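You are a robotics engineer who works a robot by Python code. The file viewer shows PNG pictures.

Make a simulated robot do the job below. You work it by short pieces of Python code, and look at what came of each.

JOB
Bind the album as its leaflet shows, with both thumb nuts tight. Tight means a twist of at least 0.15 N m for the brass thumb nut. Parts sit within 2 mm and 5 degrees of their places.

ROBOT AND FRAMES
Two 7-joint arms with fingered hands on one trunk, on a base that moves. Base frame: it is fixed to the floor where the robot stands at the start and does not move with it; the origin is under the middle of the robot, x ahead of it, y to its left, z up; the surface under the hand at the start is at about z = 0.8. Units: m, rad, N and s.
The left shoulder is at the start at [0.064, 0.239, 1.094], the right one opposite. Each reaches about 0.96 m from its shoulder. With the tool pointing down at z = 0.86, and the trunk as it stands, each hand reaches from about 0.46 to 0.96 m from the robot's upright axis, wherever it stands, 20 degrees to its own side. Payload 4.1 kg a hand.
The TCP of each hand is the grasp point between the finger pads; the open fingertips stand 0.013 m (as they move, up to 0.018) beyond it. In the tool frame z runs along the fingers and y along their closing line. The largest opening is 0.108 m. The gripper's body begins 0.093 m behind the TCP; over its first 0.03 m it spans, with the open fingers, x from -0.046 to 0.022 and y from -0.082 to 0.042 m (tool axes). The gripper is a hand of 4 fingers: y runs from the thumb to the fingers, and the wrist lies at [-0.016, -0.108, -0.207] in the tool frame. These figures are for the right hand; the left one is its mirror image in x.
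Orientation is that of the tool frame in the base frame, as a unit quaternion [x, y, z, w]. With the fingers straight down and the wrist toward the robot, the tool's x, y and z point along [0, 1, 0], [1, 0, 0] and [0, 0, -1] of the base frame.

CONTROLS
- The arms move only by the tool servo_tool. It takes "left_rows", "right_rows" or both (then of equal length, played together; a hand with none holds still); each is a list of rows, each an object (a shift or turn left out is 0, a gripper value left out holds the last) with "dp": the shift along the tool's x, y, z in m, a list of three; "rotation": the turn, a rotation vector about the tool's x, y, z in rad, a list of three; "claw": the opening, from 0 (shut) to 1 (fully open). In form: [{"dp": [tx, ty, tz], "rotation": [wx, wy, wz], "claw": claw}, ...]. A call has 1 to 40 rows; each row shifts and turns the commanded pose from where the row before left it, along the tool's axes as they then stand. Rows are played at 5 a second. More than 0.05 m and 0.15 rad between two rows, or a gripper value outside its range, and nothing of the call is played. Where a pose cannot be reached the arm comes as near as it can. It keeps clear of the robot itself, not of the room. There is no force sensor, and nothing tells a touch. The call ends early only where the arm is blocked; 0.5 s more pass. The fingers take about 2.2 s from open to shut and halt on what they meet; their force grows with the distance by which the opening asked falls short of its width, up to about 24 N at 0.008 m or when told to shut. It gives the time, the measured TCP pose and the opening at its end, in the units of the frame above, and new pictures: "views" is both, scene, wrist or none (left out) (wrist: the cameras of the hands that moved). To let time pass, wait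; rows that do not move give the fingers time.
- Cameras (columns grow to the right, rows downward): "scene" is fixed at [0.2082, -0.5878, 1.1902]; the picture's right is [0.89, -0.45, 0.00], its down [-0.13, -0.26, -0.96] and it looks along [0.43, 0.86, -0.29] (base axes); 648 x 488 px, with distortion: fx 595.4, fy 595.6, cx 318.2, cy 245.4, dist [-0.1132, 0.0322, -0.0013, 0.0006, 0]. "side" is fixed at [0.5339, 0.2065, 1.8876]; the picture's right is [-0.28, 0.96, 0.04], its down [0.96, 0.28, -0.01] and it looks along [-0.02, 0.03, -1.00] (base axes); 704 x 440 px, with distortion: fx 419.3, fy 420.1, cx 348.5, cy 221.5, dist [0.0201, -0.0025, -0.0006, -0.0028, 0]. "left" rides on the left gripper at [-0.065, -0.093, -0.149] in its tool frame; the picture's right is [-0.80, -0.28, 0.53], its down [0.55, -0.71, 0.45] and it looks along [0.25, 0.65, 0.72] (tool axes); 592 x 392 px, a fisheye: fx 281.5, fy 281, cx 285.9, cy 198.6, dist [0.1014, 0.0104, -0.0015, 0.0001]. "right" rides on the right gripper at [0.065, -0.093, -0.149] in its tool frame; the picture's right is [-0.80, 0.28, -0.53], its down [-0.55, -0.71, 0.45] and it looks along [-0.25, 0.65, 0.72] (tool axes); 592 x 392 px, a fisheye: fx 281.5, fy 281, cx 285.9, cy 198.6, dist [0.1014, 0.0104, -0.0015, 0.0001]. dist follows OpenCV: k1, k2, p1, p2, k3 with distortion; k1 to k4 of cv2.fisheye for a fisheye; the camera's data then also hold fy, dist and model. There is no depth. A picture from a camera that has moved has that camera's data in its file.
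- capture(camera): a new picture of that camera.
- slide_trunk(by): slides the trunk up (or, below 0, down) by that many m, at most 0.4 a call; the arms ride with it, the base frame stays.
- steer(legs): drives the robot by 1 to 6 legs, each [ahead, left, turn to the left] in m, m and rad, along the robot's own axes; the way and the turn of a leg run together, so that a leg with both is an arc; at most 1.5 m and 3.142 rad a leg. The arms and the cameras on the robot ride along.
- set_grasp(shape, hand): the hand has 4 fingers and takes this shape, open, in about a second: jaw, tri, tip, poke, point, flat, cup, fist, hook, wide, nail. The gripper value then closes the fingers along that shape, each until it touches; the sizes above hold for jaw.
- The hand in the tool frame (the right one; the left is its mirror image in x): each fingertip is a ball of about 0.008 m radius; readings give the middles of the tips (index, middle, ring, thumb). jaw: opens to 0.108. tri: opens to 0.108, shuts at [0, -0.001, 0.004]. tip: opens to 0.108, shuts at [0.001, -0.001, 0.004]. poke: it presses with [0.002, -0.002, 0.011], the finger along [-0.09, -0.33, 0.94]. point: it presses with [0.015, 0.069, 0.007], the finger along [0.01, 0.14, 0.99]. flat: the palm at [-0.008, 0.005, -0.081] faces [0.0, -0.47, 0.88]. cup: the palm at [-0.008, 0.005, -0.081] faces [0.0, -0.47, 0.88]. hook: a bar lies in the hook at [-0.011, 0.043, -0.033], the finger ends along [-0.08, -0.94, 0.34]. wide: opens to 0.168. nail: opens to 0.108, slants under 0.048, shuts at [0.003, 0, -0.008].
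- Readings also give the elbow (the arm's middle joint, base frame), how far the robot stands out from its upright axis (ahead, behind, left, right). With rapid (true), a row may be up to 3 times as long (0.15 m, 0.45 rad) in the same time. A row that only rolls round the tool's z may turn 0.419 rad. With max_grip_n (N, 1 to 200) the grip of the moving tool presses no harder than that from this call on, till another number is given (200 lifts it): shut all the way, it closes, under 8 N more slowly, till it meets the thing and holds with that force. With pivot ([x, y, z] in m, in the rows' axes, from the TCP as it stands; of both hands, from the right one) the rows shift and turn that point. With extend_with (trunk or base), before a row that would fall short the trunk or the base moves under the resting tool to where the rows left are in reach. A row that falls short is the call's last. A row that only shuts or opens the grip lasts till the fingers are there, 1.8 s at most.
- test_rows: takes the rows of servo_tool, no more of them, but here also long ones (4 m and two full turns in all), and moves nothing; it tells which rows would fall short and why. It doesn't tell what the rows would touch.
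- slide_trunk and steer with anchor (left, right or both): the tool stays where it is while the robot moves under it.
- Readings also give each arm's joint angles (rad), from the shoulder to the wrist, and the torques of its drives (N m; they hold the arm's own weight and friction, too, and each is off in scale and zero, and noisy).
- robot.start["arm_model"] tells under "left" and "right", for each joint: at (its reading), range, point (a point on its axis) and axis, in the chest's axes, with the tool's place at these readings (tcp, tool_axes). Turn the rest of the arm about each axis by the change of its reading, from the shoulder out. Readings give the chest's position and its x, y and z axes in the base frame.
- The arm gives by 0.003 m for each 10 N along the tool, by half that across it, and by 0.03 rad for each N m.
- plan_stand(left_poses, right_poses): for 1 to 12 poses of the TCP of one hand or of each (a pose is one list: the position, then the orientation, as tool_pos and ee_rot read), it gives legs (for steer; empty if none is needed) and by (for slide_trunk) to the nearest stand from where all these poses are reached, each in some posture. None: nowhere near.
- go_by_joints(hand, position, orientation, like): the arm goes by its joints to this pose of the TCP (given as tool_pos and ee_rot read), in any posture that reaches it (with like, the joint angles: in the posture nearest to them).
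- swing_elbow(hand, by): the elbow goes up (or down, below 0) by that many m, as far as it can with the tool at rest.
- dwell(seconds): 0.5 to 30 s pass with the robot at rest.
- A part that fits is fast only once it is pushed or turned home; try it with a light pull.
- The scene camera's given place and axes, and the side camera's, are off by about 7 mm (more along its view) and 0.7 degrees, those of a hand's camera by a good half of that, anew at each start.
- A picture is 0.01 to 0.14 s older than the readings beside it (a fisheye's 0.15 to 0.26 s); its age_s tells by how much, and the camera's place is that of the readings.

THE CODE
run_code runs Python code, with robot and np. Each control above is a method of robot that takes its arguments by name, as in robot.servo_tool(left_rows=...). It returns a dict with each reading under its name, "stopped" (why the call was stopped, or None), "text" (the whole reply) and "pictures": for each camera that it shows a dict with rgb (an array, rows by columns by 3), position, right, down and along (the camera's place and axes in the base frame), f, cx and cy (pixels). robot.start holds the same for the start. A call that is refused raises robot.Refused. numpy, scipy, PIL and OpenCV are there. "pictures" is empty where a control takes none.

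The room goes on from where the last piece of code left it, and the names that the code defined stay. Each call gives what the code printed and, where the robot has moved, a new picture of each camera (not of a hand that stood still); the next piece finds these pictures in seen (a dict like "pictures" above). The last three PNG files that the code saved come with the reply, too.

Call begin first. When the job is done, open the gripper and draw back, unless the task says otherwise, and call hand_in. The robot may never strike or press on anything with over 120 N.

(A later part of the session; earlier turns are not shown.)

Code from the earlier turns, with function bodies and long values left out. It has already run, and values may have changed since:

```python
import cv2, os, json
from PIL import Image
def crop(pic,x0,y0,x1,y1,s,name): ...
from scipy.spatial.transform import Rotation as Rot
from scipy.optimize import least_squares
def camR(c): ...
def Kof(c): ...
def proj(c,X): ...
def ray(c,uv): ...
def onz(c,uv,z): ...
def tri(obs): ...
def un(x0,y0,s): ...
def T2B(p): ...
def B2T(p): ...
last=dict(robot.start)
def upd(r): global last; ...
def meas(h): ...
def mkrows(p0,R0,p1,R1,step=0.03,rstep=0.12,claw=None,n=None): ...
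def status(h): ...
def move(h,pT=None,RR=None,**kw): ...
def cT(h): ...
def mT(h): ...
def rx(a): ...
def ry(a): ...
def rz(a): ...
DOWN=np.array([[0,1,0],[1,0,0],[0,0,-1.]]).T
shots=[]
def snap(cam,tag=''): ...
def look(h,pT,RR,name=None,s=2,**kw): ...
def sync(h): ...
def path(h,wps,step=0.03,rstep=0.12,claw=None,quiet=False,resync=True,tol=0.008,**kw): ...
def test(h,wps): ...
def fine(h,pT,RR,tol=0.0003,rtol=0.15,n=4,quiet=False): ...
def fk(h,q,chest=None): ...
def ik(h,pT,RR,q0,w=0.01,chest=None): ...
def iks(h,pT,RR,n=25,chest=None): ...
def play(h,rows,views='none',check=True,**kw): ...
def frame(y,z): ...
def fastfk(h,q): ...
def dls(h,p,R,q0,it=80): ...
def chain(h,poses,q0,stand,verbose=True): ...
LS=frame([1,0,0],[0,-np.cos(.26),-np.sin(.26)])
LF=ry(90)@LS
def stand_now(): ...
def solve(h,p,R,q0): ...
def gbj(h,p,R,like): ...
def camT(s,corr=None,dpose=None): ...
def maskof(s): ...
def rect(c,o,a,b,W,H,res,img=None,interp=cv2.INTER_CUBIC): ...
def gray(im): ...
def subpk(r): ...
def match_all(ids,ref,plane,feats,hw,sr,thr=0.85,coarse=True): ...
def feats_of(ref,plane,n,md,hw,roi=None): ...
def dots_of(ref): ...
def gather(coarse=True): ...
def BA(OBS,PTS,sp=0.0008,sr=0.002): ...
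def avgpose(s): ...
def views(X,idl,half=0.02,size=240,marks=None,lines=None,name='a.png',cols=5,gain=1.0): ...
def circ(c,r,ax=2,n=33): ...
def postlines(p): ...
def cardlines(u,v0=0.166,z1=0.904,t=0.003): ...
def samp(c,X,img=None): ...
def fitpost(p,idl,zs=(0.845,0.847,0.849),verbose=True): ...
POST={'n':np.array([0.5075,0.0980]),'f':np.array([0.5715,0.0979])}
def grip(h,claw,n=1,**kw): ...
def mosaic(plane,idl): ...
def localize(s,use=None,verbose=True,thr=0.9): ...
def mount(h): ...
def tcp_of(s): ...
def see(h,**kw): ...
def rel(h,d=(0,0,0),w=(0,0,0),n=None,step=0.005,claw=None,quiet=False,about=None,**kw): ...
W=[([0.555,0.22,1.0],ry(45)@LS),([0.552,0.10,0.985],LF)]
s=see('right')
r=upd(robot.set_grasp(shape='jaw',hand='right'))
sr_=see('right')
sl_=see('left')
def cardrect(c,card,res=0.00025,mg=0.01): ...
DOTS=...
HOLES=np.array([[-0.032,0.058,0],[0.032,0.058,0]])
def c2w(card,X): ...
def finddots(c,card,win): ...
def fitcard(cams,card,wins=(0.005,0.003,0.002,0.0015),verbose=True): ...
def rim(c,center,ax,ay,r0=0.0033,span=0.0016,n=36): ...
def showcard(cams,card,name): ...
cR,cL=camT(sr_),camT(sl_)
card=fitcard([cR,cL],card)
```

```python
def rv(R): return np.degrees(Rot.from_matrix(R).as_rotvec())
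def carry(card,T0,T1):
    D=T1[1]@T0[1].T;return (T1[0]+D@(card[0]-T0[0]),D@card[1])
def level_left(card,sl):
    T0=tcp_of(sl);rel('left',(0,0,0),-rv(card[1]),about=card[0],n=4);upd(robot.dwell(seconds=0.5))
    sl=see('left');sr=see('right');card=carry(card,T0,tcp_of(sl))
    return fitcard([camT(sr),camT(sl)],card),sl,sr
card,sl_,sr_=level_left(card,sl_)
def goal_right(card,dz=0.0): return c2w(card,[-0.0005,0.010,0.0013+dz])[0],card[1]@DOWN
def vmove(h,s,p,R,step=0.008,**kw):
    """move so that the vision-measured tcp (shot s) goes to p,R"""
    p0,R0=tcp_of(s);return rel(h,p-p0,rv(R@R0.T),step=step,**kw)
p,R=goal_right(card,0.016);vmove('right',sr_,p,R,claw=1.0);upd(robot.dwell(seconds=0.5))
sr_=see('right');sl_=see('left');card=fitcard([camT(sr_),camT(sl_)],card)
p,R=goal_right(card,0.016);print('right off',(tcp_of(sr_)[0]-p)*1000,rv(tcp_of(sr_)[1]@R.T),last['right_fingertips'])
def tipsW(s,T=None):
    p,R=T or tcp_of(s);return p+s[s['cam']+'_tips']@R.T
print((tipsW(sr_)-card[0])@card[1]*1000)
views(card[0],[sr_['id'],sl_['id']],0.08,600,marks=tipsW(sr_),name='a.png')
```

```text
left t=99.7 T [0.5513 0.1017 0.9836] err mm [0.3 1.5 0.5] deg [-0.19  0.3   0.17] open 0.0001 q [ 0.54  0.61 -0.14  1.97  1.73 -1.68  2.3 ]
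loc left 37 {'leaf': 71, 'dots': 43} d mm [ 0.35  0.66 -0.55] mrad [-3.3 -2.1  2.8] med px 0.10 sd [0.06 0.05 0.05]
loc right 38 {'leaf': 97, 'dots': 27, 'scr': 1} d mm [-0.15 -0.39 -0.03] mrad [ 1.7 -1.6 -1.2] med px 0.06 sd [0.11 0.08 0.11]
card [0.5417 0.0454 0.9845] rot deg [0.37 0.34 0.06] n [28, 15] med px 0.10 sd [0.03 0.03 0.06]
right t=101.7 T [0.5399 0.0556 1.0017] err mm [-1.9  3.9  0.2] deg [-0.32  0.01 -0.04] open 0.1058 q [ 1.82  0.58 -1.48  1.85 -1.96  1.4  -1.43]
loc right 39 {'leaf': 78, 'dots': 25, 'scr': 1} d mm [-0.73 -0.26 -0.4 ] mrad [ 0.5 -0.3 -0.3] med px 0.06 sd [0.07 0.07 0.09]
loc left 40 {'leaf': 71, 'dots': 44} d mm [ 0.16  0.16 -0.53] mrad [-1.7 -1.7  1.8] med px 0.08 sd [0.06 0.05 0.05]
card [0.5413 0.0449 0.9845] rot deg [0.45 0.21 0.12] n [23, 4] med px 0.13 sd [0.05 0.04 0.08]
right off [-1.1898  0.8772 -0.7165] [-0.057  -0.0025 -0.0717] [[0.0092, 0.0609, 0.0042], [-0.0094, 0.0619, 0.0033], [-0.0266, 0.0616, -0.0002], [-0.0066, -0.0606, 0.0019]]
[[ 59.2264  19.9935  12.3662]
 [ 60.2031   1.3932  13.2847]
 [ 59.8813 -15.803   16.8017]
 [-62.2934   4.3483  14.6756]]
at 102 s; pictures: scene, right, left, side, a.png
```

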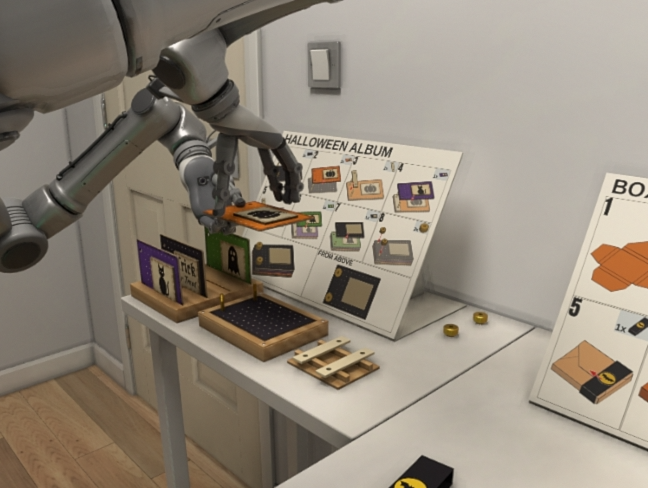

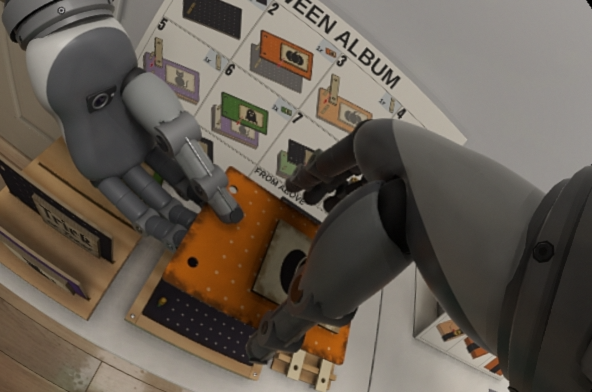

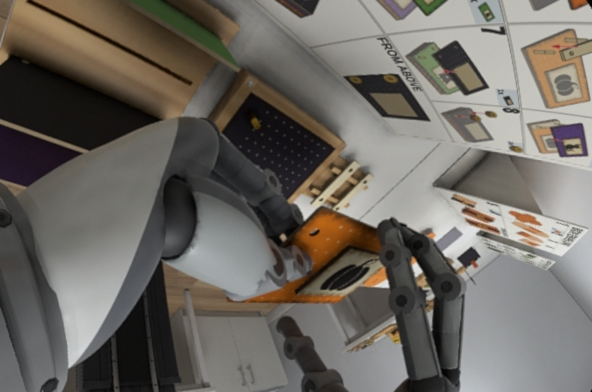

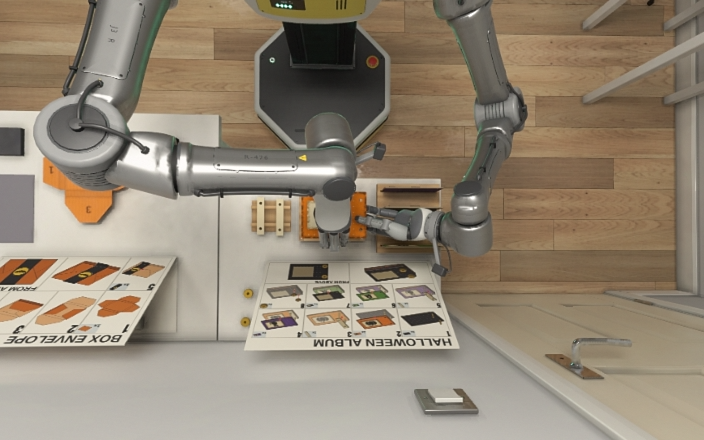

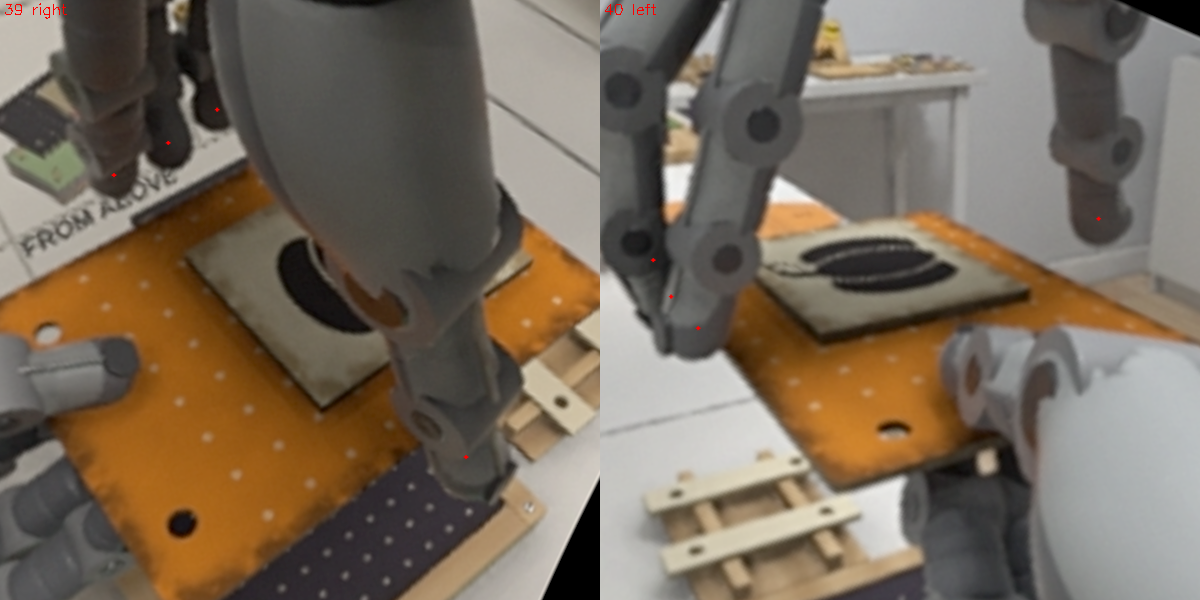

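```python
p,R=goal_right(card);vmove('right',sr_,p,R,step=0.004);upd(robot.dwell(seconds=0.5))
sr_=see('right');sl_=see('left');card=fitcard([camT(sr_),camT(sl_)],card)
p,R=goal_right(card);print('right off',(tcp_of(sr_)[0]-p)*1000,rv(tcp_of(sr_)[1]@R.T))
print((tipsW(sr_)-card[0])@card[1]*1000)
views(card[0],[sr_['id'],sl_['id']],0.08,600,marks=tipsW(sr_),name='a.png')
```

```text
right t=103.5 T [0.544  0.0551 0.9872] err mm [1. 4. 1.] deg [-0.08 -0.2  -0.05] open 0.1058 q [ 1.8   0.57 -1.5   1.85 -1.99  1.39 -1.41]
loc right 41 {'leaf': 74, 'dots': 27, 'scr': 1} d mm [-1.19 -0.76 -0.57] mrad [ 0.3 -0.2 -0.6] med px 0.06 sd [0.06 0.07 0.09]
loc left 42 {'leaf': 71, 'dots': 44} d mm [ 0.21  0.22 -0.58] mrad [-1.7 -1.6  1.9] med px 0.09 sd [0.06 0.05 0.05]
card [0.5417 0.045  0.9845] rot deg [0.46 0.22 0.42] n [23, 4] med px 0.08 sd [0.04 0.03 0.06]
right off [ 1.0752 -0.0235  0.7602] [-0.0692 -0.0107 -0.3652]
[[ 61.5305  18.7813  -2.1321]
 [ 62.4116   0.1764  -1.2098]
 [ 62.0012 -17.0172   2.3105]
 [-60.0683   3.7591   0.1582]]
at 104 s; pictures: scene, right, side, a.png
```

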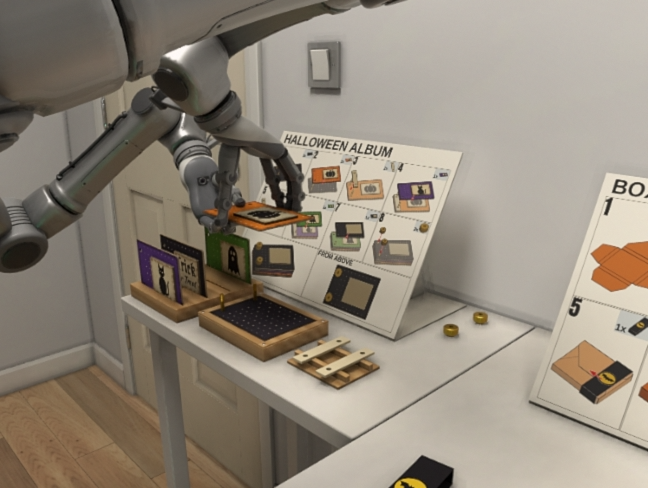

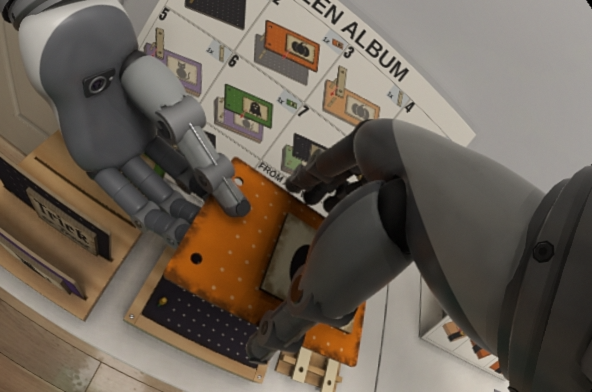

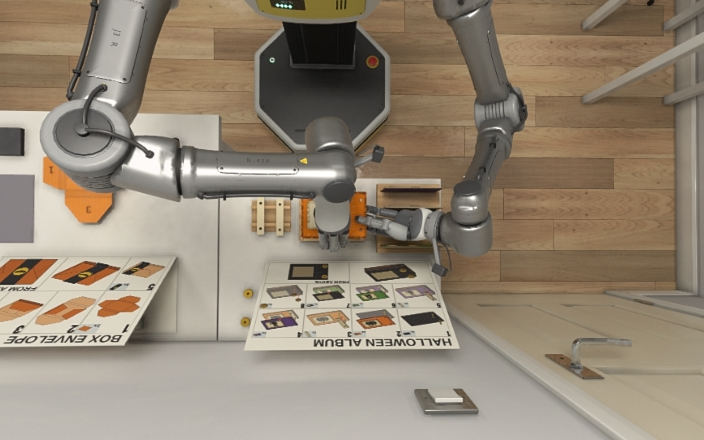

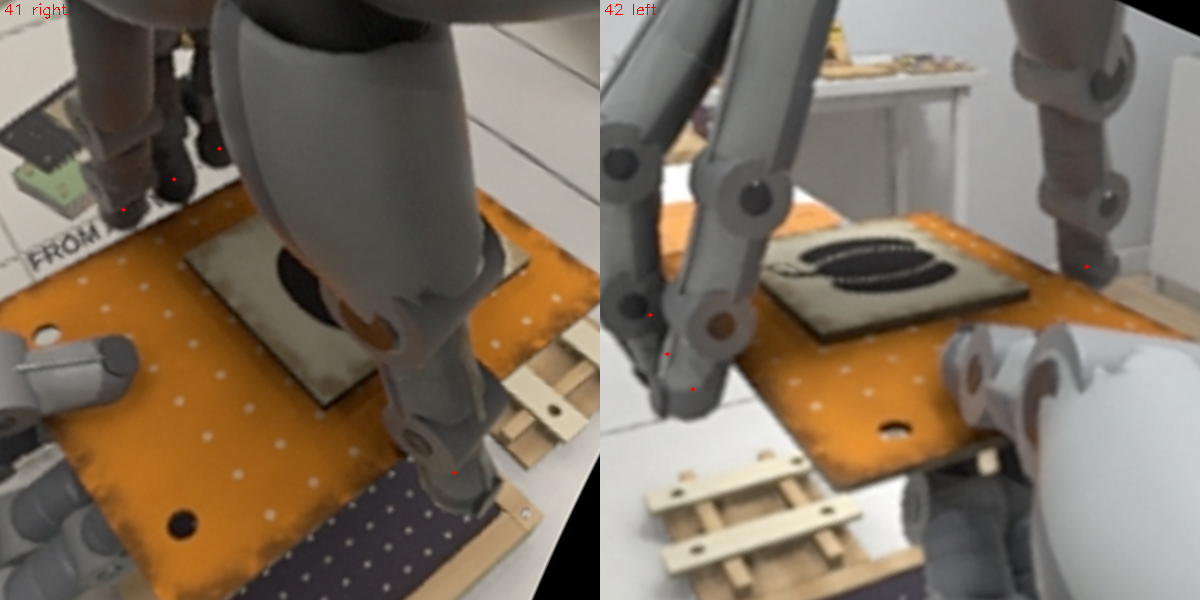

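```python
rel('right',[-0.0006,0,-0.0012])
grip('right',0.85,1,max_grip_n=12);grip('right',0.85,3)
sr_=see('right');sl_=see('left');card=fitcard([camT(sr_),camT(sl_)],card)
print((tipsW(sr_)-card[0])@card[1]*1000)
views(card[0],[sr_['id'],sl_['id']],0.08,600,marks=tipsW(sr_),name='a.png')
```

```text
right t=104.7 T [0.5418 0.0571 0.9859] err mm [-0.6  6.   0.9] deg [-0.08 -0.2  -0.05] open 0.1058 q [ 1.8   0.57 -1.5   1.85 -1.99  1.39 -1.4 ]
right open 0.0995 tips [[8.6, 57.1, 4.8], [-9.8, 57.1, 3.9], [-26.5, 56.6, 0.8], [-6.8, -55.1, 3.5]]
right open 0.0995 tips [[9.2, 56.1, 4.8], [-9.8, 56.6, 3.8], [-26.5, 56.6, 0.8], [-6.8, -55.1, 3.5]]
loc right 43 {'leaf': 73, 'dots': 27, 'scr': 1} d mm [ 0.01 -1.23  0.2 ] mrad [ 0.8 -1.1 -0.5] med px 0.05 sd [0.07 0.07 0.1 ]
loc left 44 {'leaf': 71, 'dots': 43} d mm [ 0.2   0.21 -0.63] mrad [-3.4 -2.5  3.5] med px 0.10 sd [0.06 0.05 0.05]
card [0.5417 0.0452 0.9844] rot deg [0.9  0.74 0.36] n [23, 6] med px 0.11 sd [0.04 0.03 0.06]
[[ 55.4626  18.9046  -3.2491]
 [ 55.8535  -0.088   -2.075 ]
 [ 55.7371 -16.7603   1.0735]
 [-55.827    3.4897  -2.8835]]
at 107 s; pictures: scene, right, side, a.png
```

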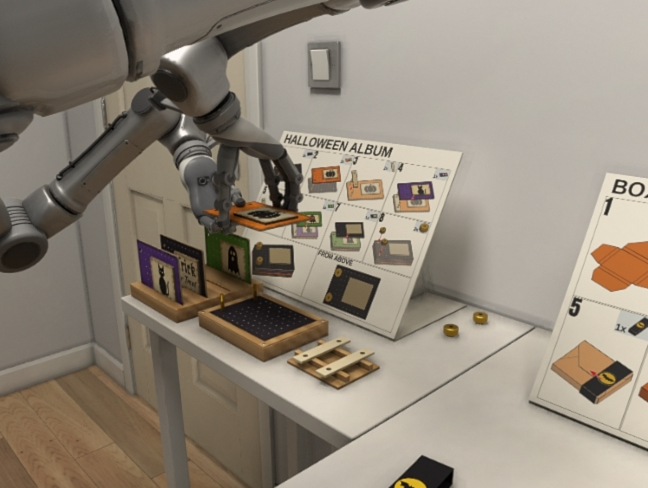

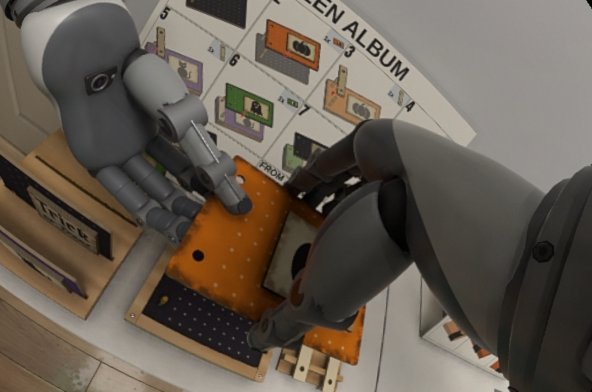

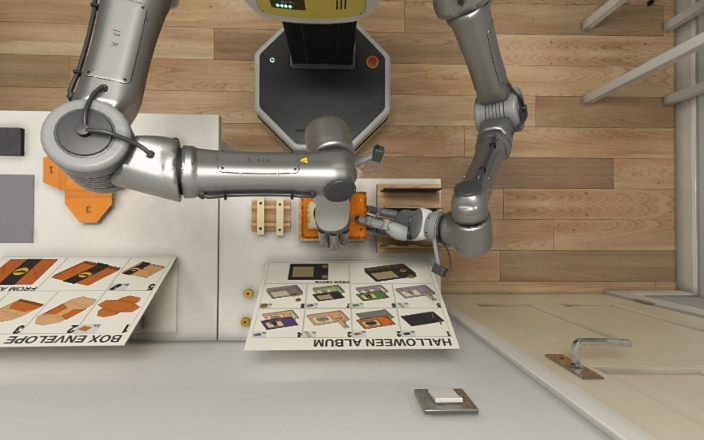

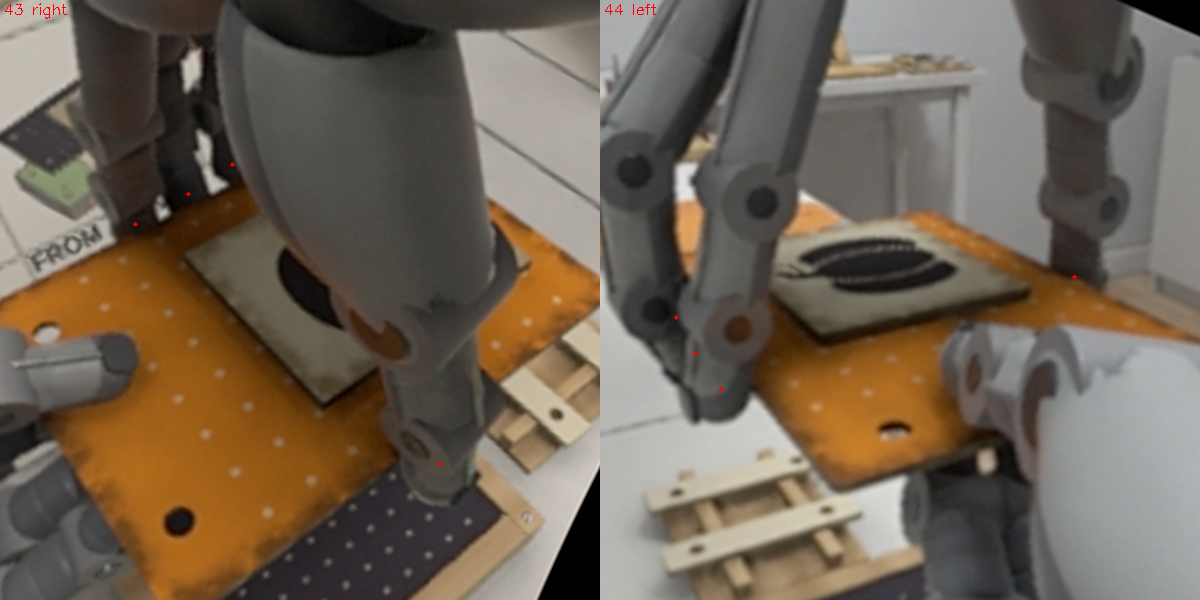

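```python
grip('left',0.15,1);grip('left',0.15,3)
sr_=see('right');sl_=see('left');card=fitcard([camT(sr_),camT(sl_)],card)
upd(robot.dwell(seconds=2.0))
sr_=see('right');card=fitcard([camT(sr_)],card)
print((tipsW(sr_)-card[0])@card[1]*1000)
```

```text
left open 0.0157 tips [[-9.7, 15.6, 5.0], [9.5, 16.1, 3.9], [28.2, 15.5, -0.2], [-0.3, -17.4, 2.9]]
left open 0.0157 tips [[-9.7, 15.6, 5.0], [9.5, 16.1, 3.9], [28.2, 15.5, -0.2], [-0.3, -17.4, 2.9]]
loc right 45 {'leaf': 70, 'dots': 29, 'scr': 1} d mm [ 0.04 -1.28  0.2 ] mrad [ 1.1 -0.9 -0.5] med px 0.05 sd [0.07 0.07 0.1 ]
loc left 46 {'leaf': 71, 'dots': 42} d mm [ 0.27  0.32 -0.58] mrad [-2.2 -2.2  1.1] med px 0.09 sd [0.06 0.05 0.05]
card [0.542  0.0452 0.9838] rot deg [0.81 1.26 0.05] n [22, 11] med px 0.17 sd [0.05 0.03 0.06]
loc right 47 {'leaf': 70, 'dots': 32, 'scr': 1} d mm [ 0.06 -1.28  0.17] mrad [ 1.1 -0.9 -0.5] med px 0.05 sd [0.07 0.07 0.1 ]
card [0.5419 0.0454 0.984 ] rot deg [1.85 1.36 0.23] n [22] med px 0.10 sd [0.08 0.05 0.12]
[[ 56.1809  18.9787  -3.0948]
 [ 56.4004  -0.4957  -1.799 ]
 [ 56.156  -16.7768   3.1089]
 [-55.9816   3.1382  -3.3436]]
at 112 s; pictures: scene, left, side
```

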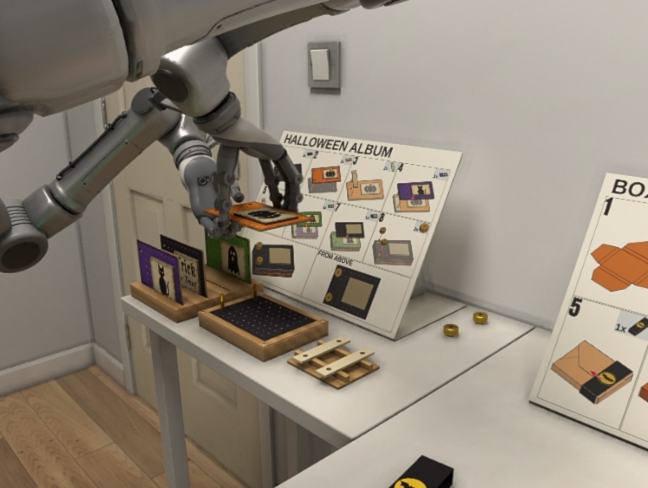

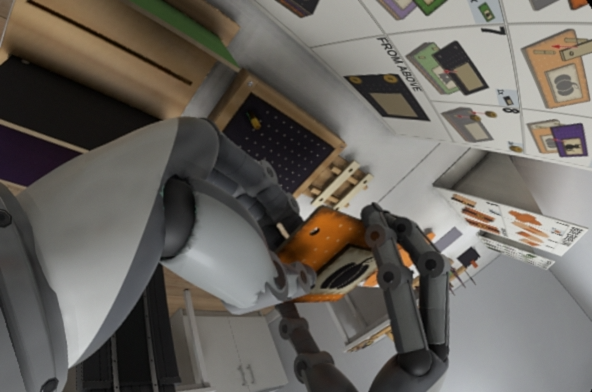

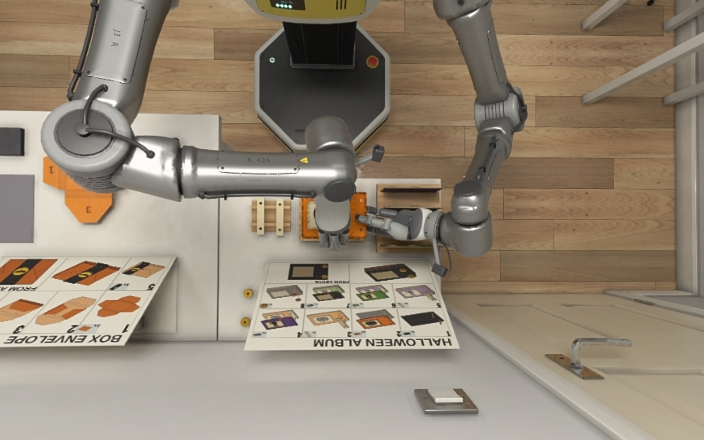

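```python
fitcard([camT(shots[45])],card);fitcard([camT(shots[43])],card)
rel('left',[0.015,0.06,0],step=0.015)
upd(robot.dwell(seconds=0.5))
sr_=see('right');sl_=see('left');card=fitcard([camT(sr_)],card);fitcard([camT(sl_)],card)
showcard([camT(sr_),camT(sl_)],card,'a.png')
```

```text
card [0.5419 0.0454 0.9841] rot deg [1.14 1.22 0.2 ] n [22] med px 0.08 sd [0.08 0.05 0.11]
card [0.5415 0.0453 0.9846] rot deg [1.02 0.9  0.34] n [23] med px 0.09 sd [0.07 0.05 0.1 ]
left t=113.0 T [0.5642 0.1619 0.9815] err mm [-1.8  1.8 -1.6] deg [-0.19  0.3   0.17] open 0.0157 q [ 0.54  0.72 -0.1   1.87  1.83 -1.69  2.19]
loc right 48 {'leaf': 77, 'dots': 31, 'scr': 1} d mm [ 0.04 -1.44  0.2 ] mrad [ 1.2 -0.8 -0.6] med px 0.06 sd [0.07 0.07 0.1 ]
loc left 49 {'leaf': 96, 'dots': 26} d mm [ 0.38  0.05 -0.38] mrad [-1.7 -1.9  1.9] med px 0.10 sd [0.05 0.05 0.06]
card [0.542  0.0454 0.9838] rot deg [1.89 1.38 0.33] n [23] med px 0.09 sd [0.07 0.05 0.11]
card [0.5419 0.0455 0.9835] rot deg [ 1.91  1.53 -0.15] n [15] med px 0.16 sd [0.35 0.57 0.26]
at 114 s; pictures: scene, left, side, a.png
```

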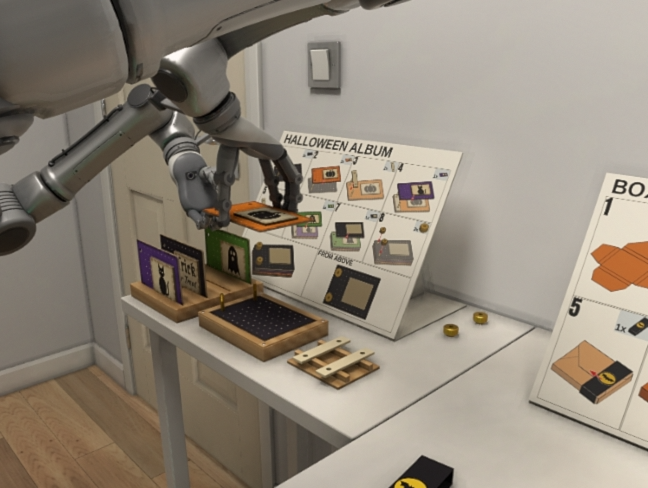

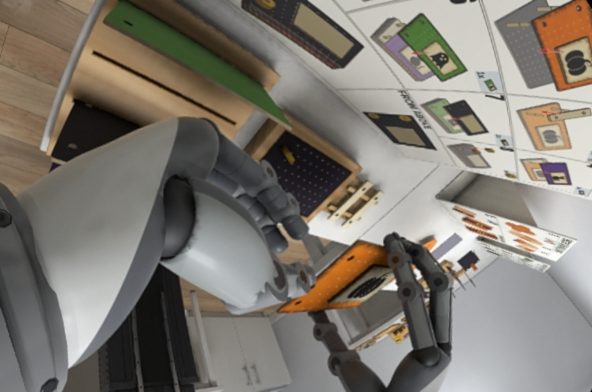

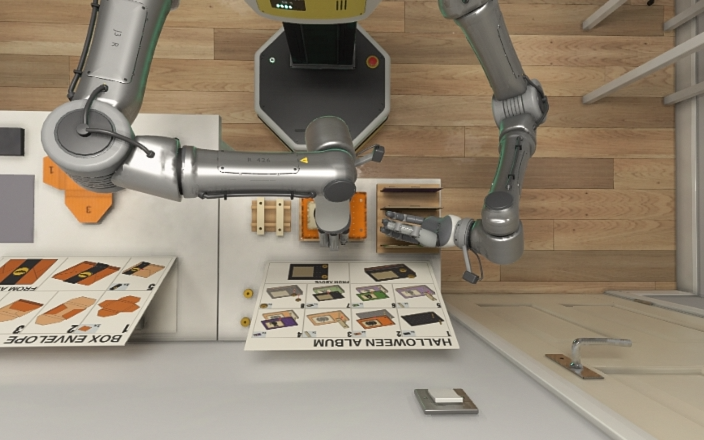

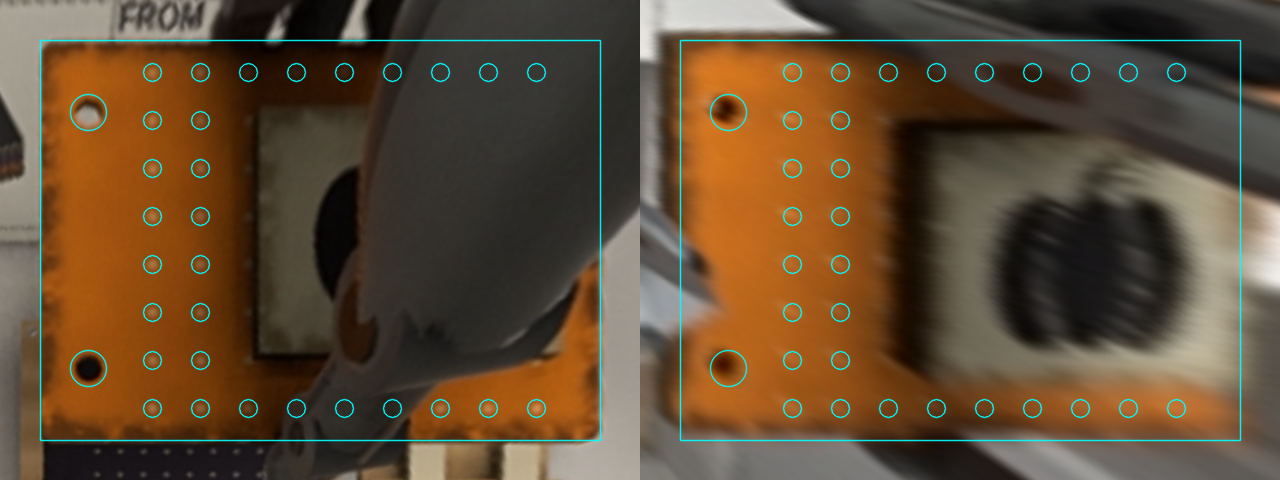

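```python
def see_card(card,Tprev,left=False,verbose=True):
    s=see('right',verbose=False);T=tcp_of(s);card=carry(card,Tprev,T);cams=[camT(s)]
    if left: cams.append(camT(see('left',verbose=False)))
    card=fitcard(cams,card,wins=(0.003,0.002,0.0015),verbose=False)
    H=c2w(card,HOLES-[0,0,0.0025]);off=[(H[i,:2]-POST[k])*1000 for i,k in enumerate('nf')]
    inh=T[1].T@(H.mean(0)-T[0])*1000
    if verbose: print(s['id'],'t %.1f'%last['time'],'hole-post n',np.round(off[0],2),'f',np.round(off[1],2),'zbot',np.round(H[:,2]*1000,1),'rot',np.round(rv(card[1]),2),'in hand',np.round(inh,1),np.round(rv(card[1]@DOWN@T[1].T),2),'tcp',np.round(T[0]*1000,1))
    return card,T,s
def hover_goal(card,zbot,tilt=0.0):
    Rg=rx(tilt)@rz(-0.09);mid=np.r_[(POST['n']+POST['f'])/2,zbot];H=c2w(card,HOLES-[0,0,0.0025]).mean(0)
    return mid-H,rv(Rg@card[1].T),H
OBSL=([0.56,0.20,0.965],rz(25)@LF)
print(test('left',[OBSL]))
T=tcp_of(sr_)
d,w,H=hover_goal(card,0.864);rel('right',d,w,about=H,step=0.012);upd(robot.dwell(seconds=0.5))
card,T,s=see_card(card,T)
for i in range(2):
    d,w,H=hover_goal(card,0.862);print('cmd',d*1000,w);rel('right',d,w,about=H,quiet=True);upd(robot.dwell(seconds=0.5))
    card,T,s=see_card(card,T)
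localize(s);crop(s,0,0,592,392,2,'a.png')
sl_=see('left');views([0.54,0.09,0.85],[s['id'],sl_['id'],snap('scene')['id']],0.055,500,name='b.png')
```

```text
every row is in reach
left fingertips at the last pose, as now bent (base frame): [[0.491, 0.351, 0.949], [0.474, 0.343, 0.949], [0.456, 0.338, 0.949], [0.482, 0.348, 0.982]]
right t=116.0 T [0.5396 0.0483 0.8671] err mm [-0.2  2.7 -0.4] deg [-0.33  0.02  0.31] open 0.0988 q [ 1.65  0.46 -1.63  1.83 -2.22  1.37 -1.28]
50 t 116.5 hole-post n [ 0.5  -0.13] f [0.49 0.45] zbot [865.  864.3] rot [1.24 0.61 0.42] in hand [48.4  0.7  1.3] [2.94 1.72 0.44] tcp [539.2  49.8 867.4]
cmd [-0.4936 -0.1563 -2.6831] [-1.24   -0.6044 -0.5112]
51 t 117.7 hole-post n [ 0.22 -0.54] f [ 0.22 -0.57] zbot [862.3 862.1] rot [-0.73  0.25 -0.11] in hand [48.4  0.8  2. ] [2.06 1.74 0.37] tcp [538.4  49.2 866.6]
cmd [-0.2232  0.5523 -0.2103] [ 0.7325 -0.2459  0.0247]
52 t 119.0 hole-post n [-0.63  0.26] f [-0.63  0.3 ] zbot [862.9 863.4] rot [ 1.63 -0.4  -0.05] in hand [48.3  0.8  0.9] [3.74 1.61 0.51] tcp [537.6  50.  865.8]
loc right 52 {'leaf': 70, 'scr': 2} d mm [-0.41  0.12 -0.97] mrad [-0.4  0.3  0.4] med px 0.05 sd [0.12 0.1  0.16]
loc left 53 {'leaf': 96, 'dots': 1} d mm [ 0.44  0.23 -0.36] mrad [-2.4 -3.1  0.6] med px 0.08 sd [0.05 0.06 0.08]
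at 119 s; pictures: scene, right, side, a.png, b.png
```

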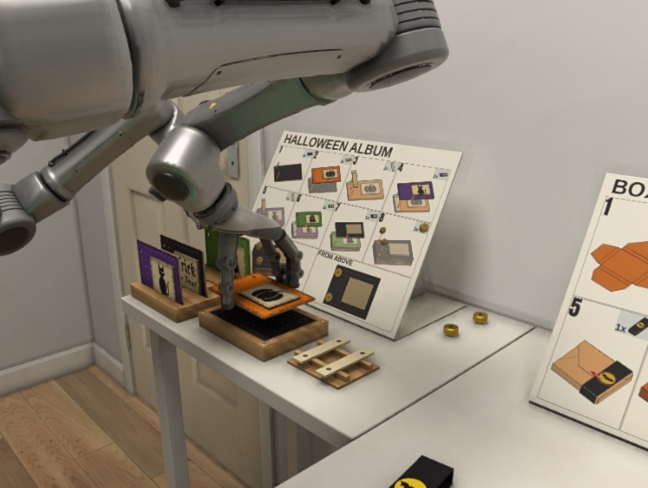

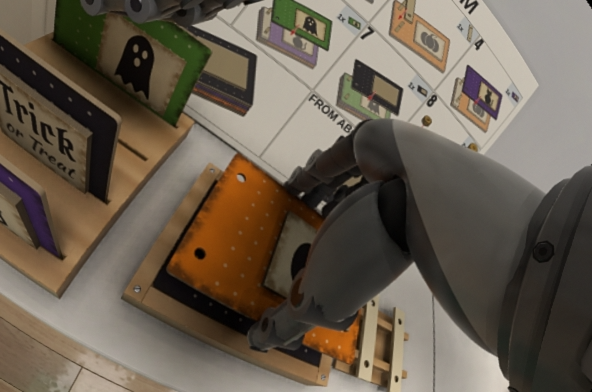

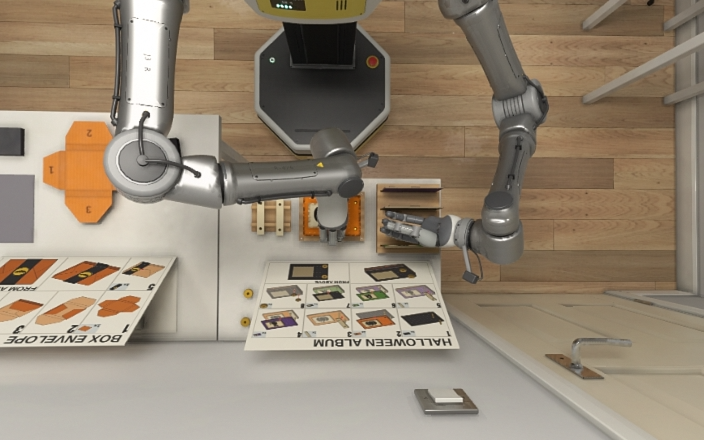

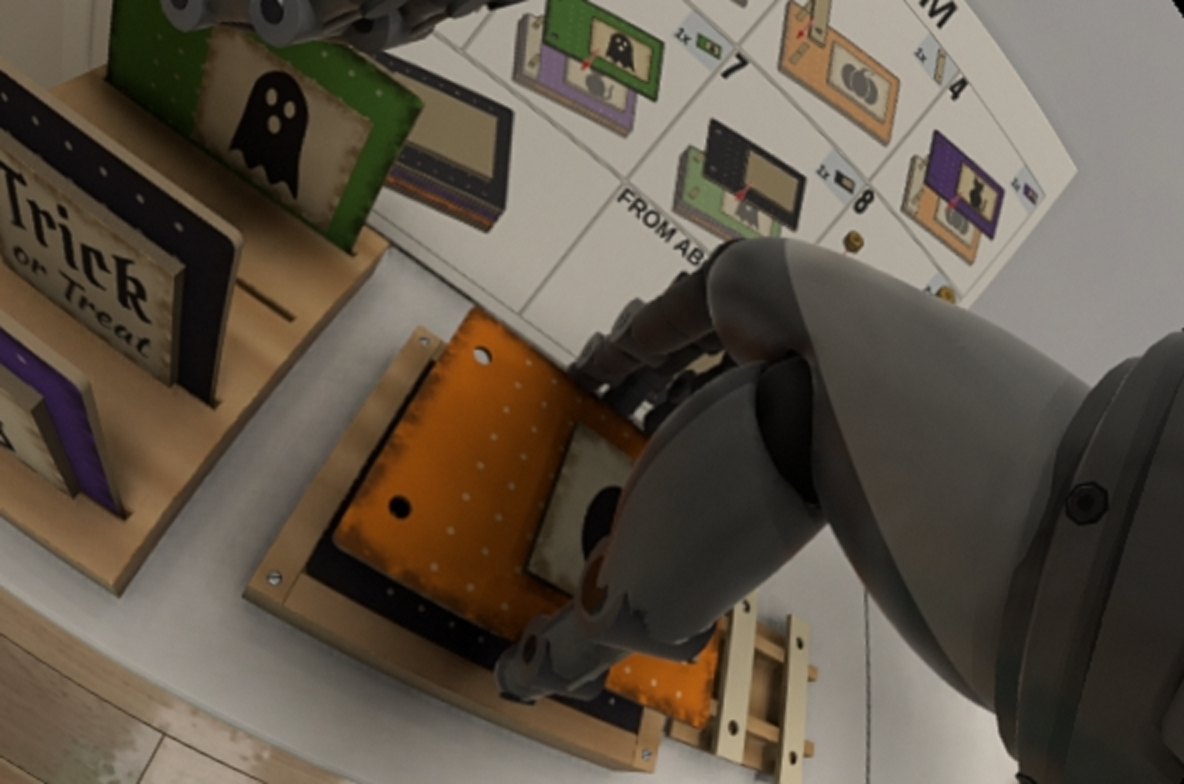

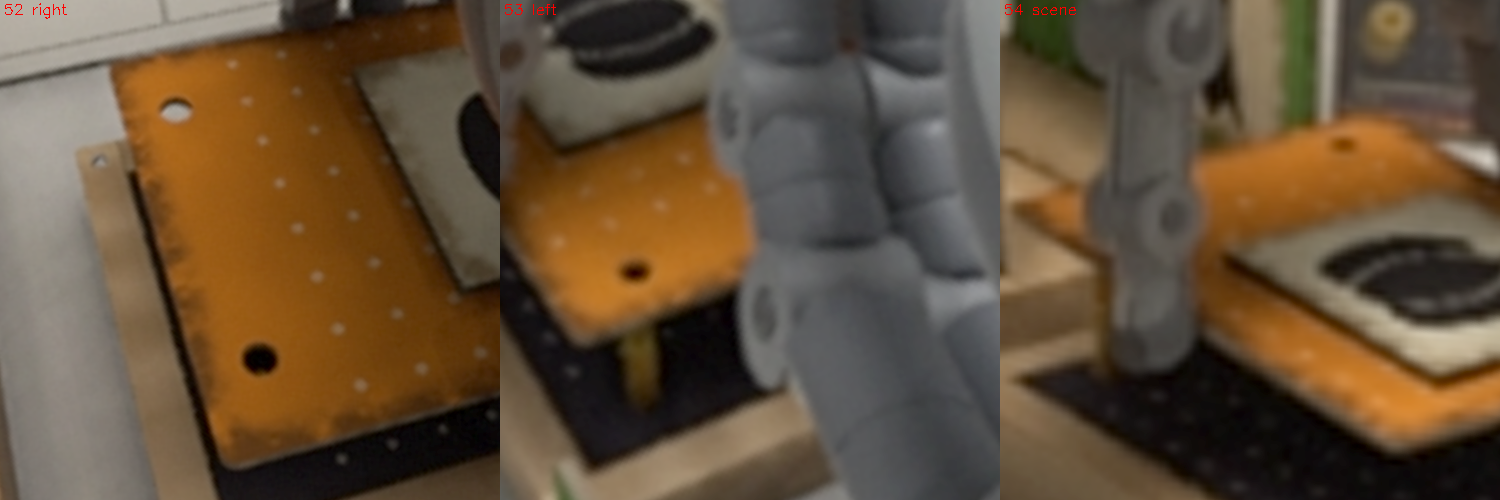

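```python
OBSL=([0.51,0.215,0.968],rz(-25)@LF)
move('left',*OBSL,step=0.015,rstep=0.08);upd(robot.dwell(seconds=0.5))
card,T,s=see_card(card,T)
sl_=see('left');fitcard([camT(sl_)],card)
def trim(card,T,zbot,gain=1.0,rot=False,left=False):
    d,w,H=hover_goal(card,zbot);d[:2]*=gain
    if not rot: w[:2]=0
    if abs(w[2])<0.08: w[2]=0
    print('cmd',np.round(d*1000,2),np.round(w,2));rel('right',d,w,about=H,quiet=True,step=0.002);upd(robot.dwell(seconds=0.5))
    return see_card(card,T,left)
card,T,s=trim(card,T,0.859,0.7)
sl_=see('left');fitcard([camT(sl_)],card)
def showposts(idl,name='b.png',z=0.85):
    views([0.54,0.098,z],idl,0.05,600,name=name,marks=[[*POST[k],zz] for k in'nf' for zz in(0.854,0.8255)])
showposts([s['id'],sl_['id']])
```

```text
left t=120.7 T [0.5101 0.2163 0.9687] err mm [0.1 1.3 0.7] deg [-0.26 -0.32 -0.02] open 0.0157 q [ 0.74  0.99 -0.5   1.69  2.18 -1.81  1.74]
55 t 121.2 hole-post n [-0.79  0.25] f [-0.8   0.46] zbot [863.3 863.7] rot [ 2.13 -0.4   0.11] in hand [48.3  0.8  0.6] [4.25 1.62 0.64] tcp [537.5  50.1 865.9]
loc left 56 {'leaf': 19, 'dots': 4} d mm [ 0.21 -0.03 -0.32] mrad [-1.3  0.3  1.3] med px 0.11 sd [0.22 0.22 0.23]
card [0.5394 0.041  0.8641] rot deg [ 2.09 -0.38 -0.08] n [24] med px 0.13 sd [0.19 0.35 0.31]
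cmd [ 0.56 -0.25 -4.53] [ 0.   0.  -0.2]
57 t 122.8 hole-post n [0.65 0.39] f [ 0.65 -0.05] zbot [859.8 859.8] rot [ 3.   -0.04 -0.48] in hand [48.3  0.9 -0.3] [5.19 1.89 0.64] tcp [538.3  49.9 861.3]
loc left 58 {'leaf': 19} d mm [ 0.25  0.3  -0.51] mrad [-1.9 -0.1  0.1] med px 0.11 sd [0.2  0.33 0.34]
card [0.5399 0.0403 0.859 ] rot deg [ 2.68 -0.17 -0.72] n [23] med px 0.23 sd [0.2  0.4  0.34]
at 123 s; pictures: scene, right, left, side, b.png
```

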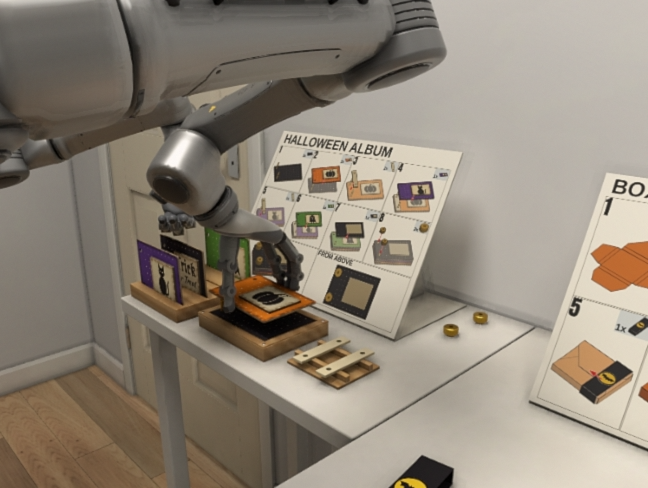

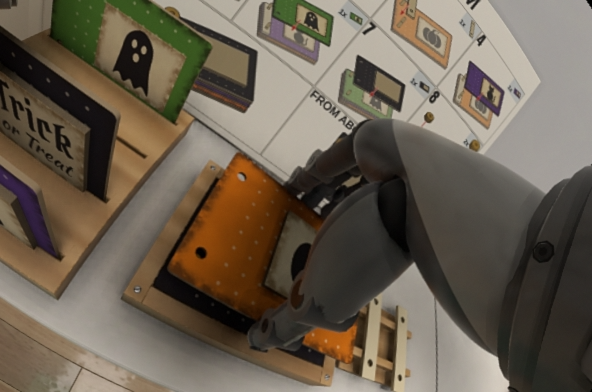

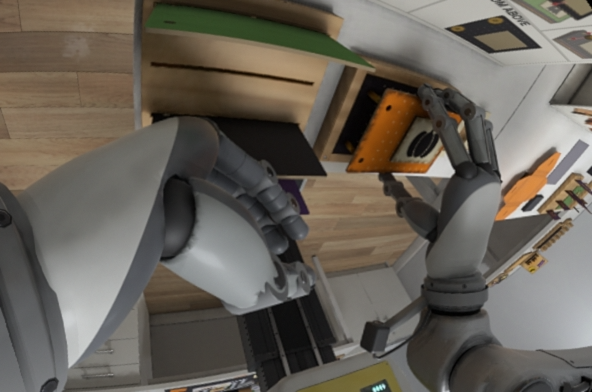

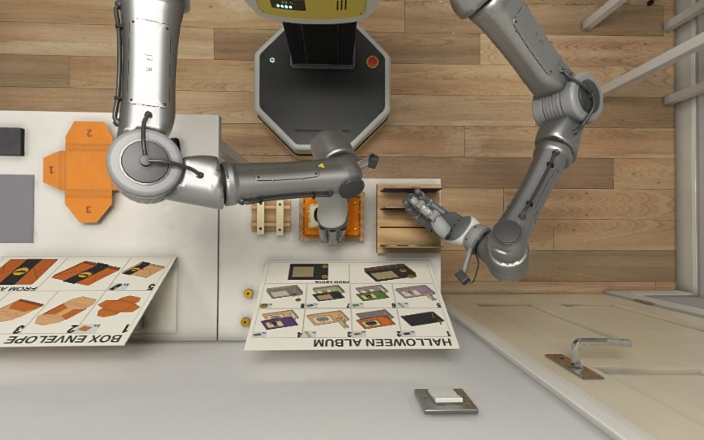

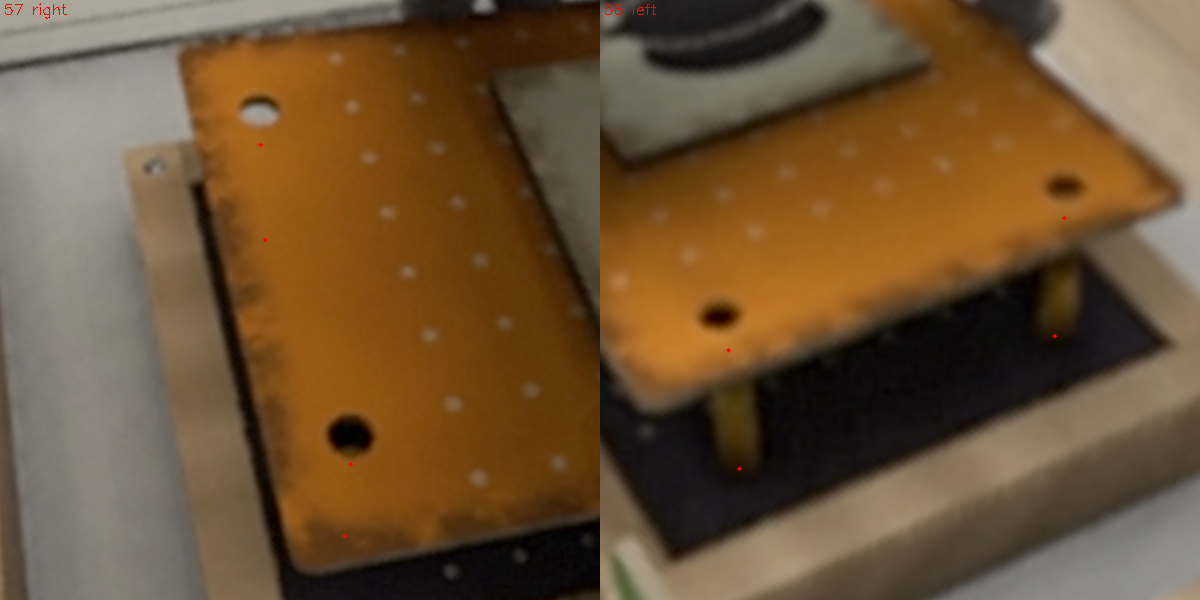

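```python
card,T,s=trim(card,T,0.8565,0.6,rot=True)
def offs(card):
    H=c2w(card,HOLES-[0,0,0.0025]);return np.array([np.linalg.norm(H[i,:2]-POST[k]) for i,k in enumerate('nf')])*1000
for i in range(3):
    if offs(card).max()<0.4: break
    card,T,s=trim(card,T,0.8560,0.6)
sl_=see('left');showposts([s['id'],sl_['id']])
```

```text
cmd [-0.39 -0.1  -3.32] [-3.    0.04  0.39]
59 t 124.0 hole-post n [-0.34 -0.3 ] f [-0.34 -0.06] zbot [857.8 857.8] rot [0.57 0.01 0.13] in hand [48.4  0.9 -0.6] [5.45 1.86 0.65] tcp [537.8  49.5 861.3]
cmd [ 0.21  0.11 -1.79] [ 0.    0.   -0.22]
60 t 125.2 hole-post n [-0.33  0.14] f [-0.33  0.84] zbot [856.2 856.1] rot [1.15 0.08 0.53] in hand [48.6  0.6 -1.1] [6.03 1.96 1.07] tcp [538.1  49.9 859.1]
cmd [ 0.2  -0.29 -0.16] [ 0.    0.   -0.62]
61 t 126.4 hole-post n [-0.81 -0.44] f [-0.81 -0.57] zbot [856.3 855.9] rot [ 2.53  0.35 -0.21] in hand [48.4  0.5 -2.3] [7.47 2.04 1.01] tcp [537.2  49.1 858. ]
cmd [ 0.48  0.3  -0.13] [0.   0.   0.12]
62 t 127.6 hole-post n [ 0.02 -0.27] f [ 0.02 -0.52] zbot [856.1 855.7] rot [ 2.37  0.37 -0.32] in hand [48.3  0.9 -2.1] [7.31 2.08 0.91] tcp [537.6  49.3 858. ]
loc left 63 {'leaf': 19} d mm [ 0.25  0.32 -0.49] mrad [-1.9 -0.   0.1] med px 0.12 sd [0.2  0.34 0.34]
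at 128 s; pictures: scene, right, side, b.png
```

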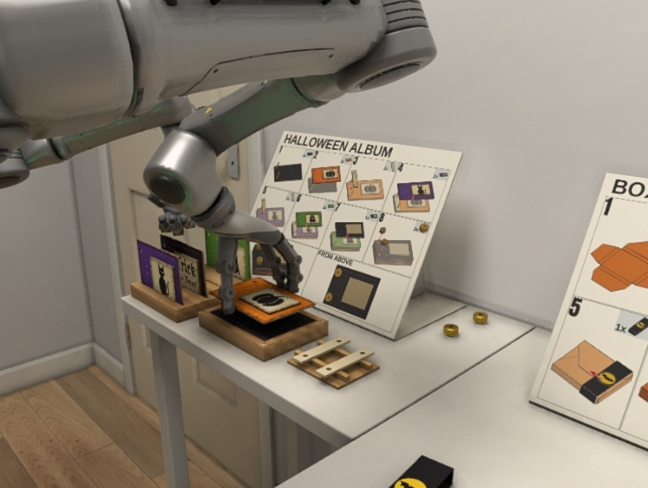

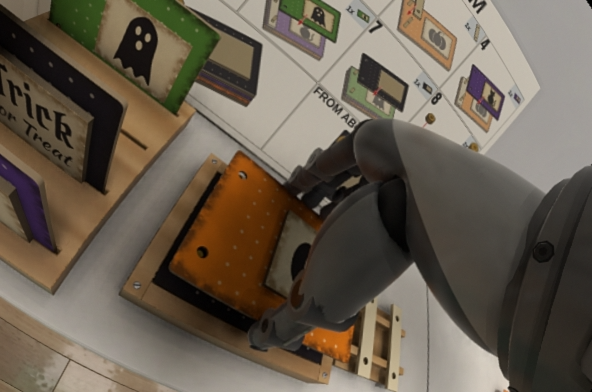

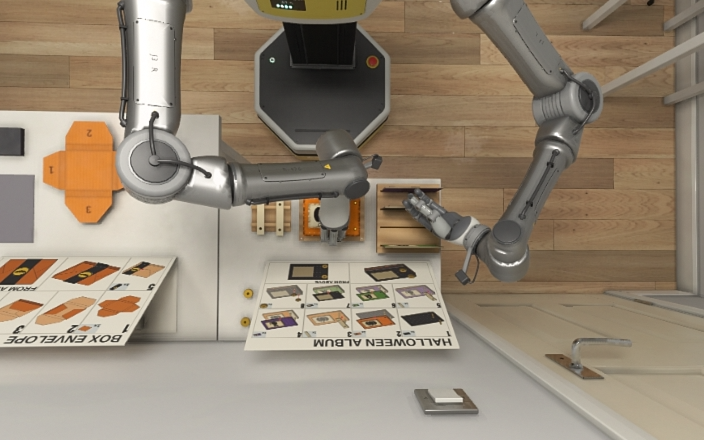

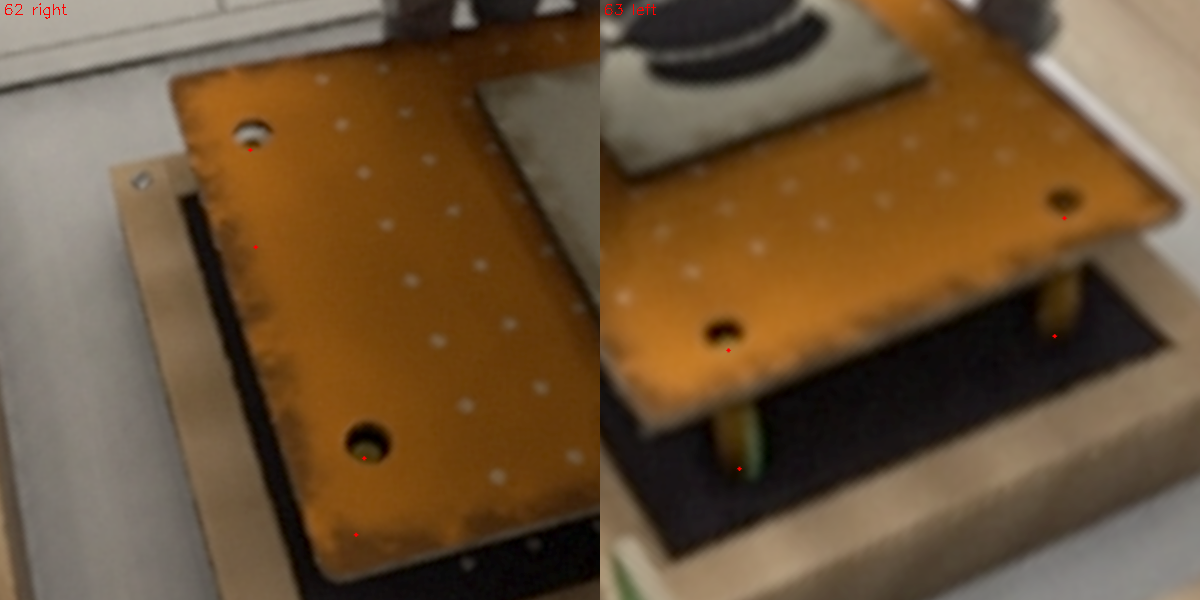

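```python
rel('right',[0,0.0002,-0.003],n=3,quiet=True);upd(robot.dwell(seconds=0.5))
card,T,s=see_card(card,T)
sl_=see('left');showposts([s['id'],sl_['id']])
```

```text
64 t 129.2 hole-post n [0.54 0.2 ] f [ 0.54 -0.06] zbot [854.6 854.2] rot [ 2.95  0.3  -0.33] in hand [48.1  0.7 -2.5] [7.88 1.99 0.92] tcp [538.3  49.9 856. ]
loc left 65 {'leaf': 19} d mm [ 0.31  0.3  -0.54] mrad [-1.9 -0.1  0.1] med px 0.10 sd [0.2  0.34 0.34]
at 129 s; pictures: scene, side, b.png
```

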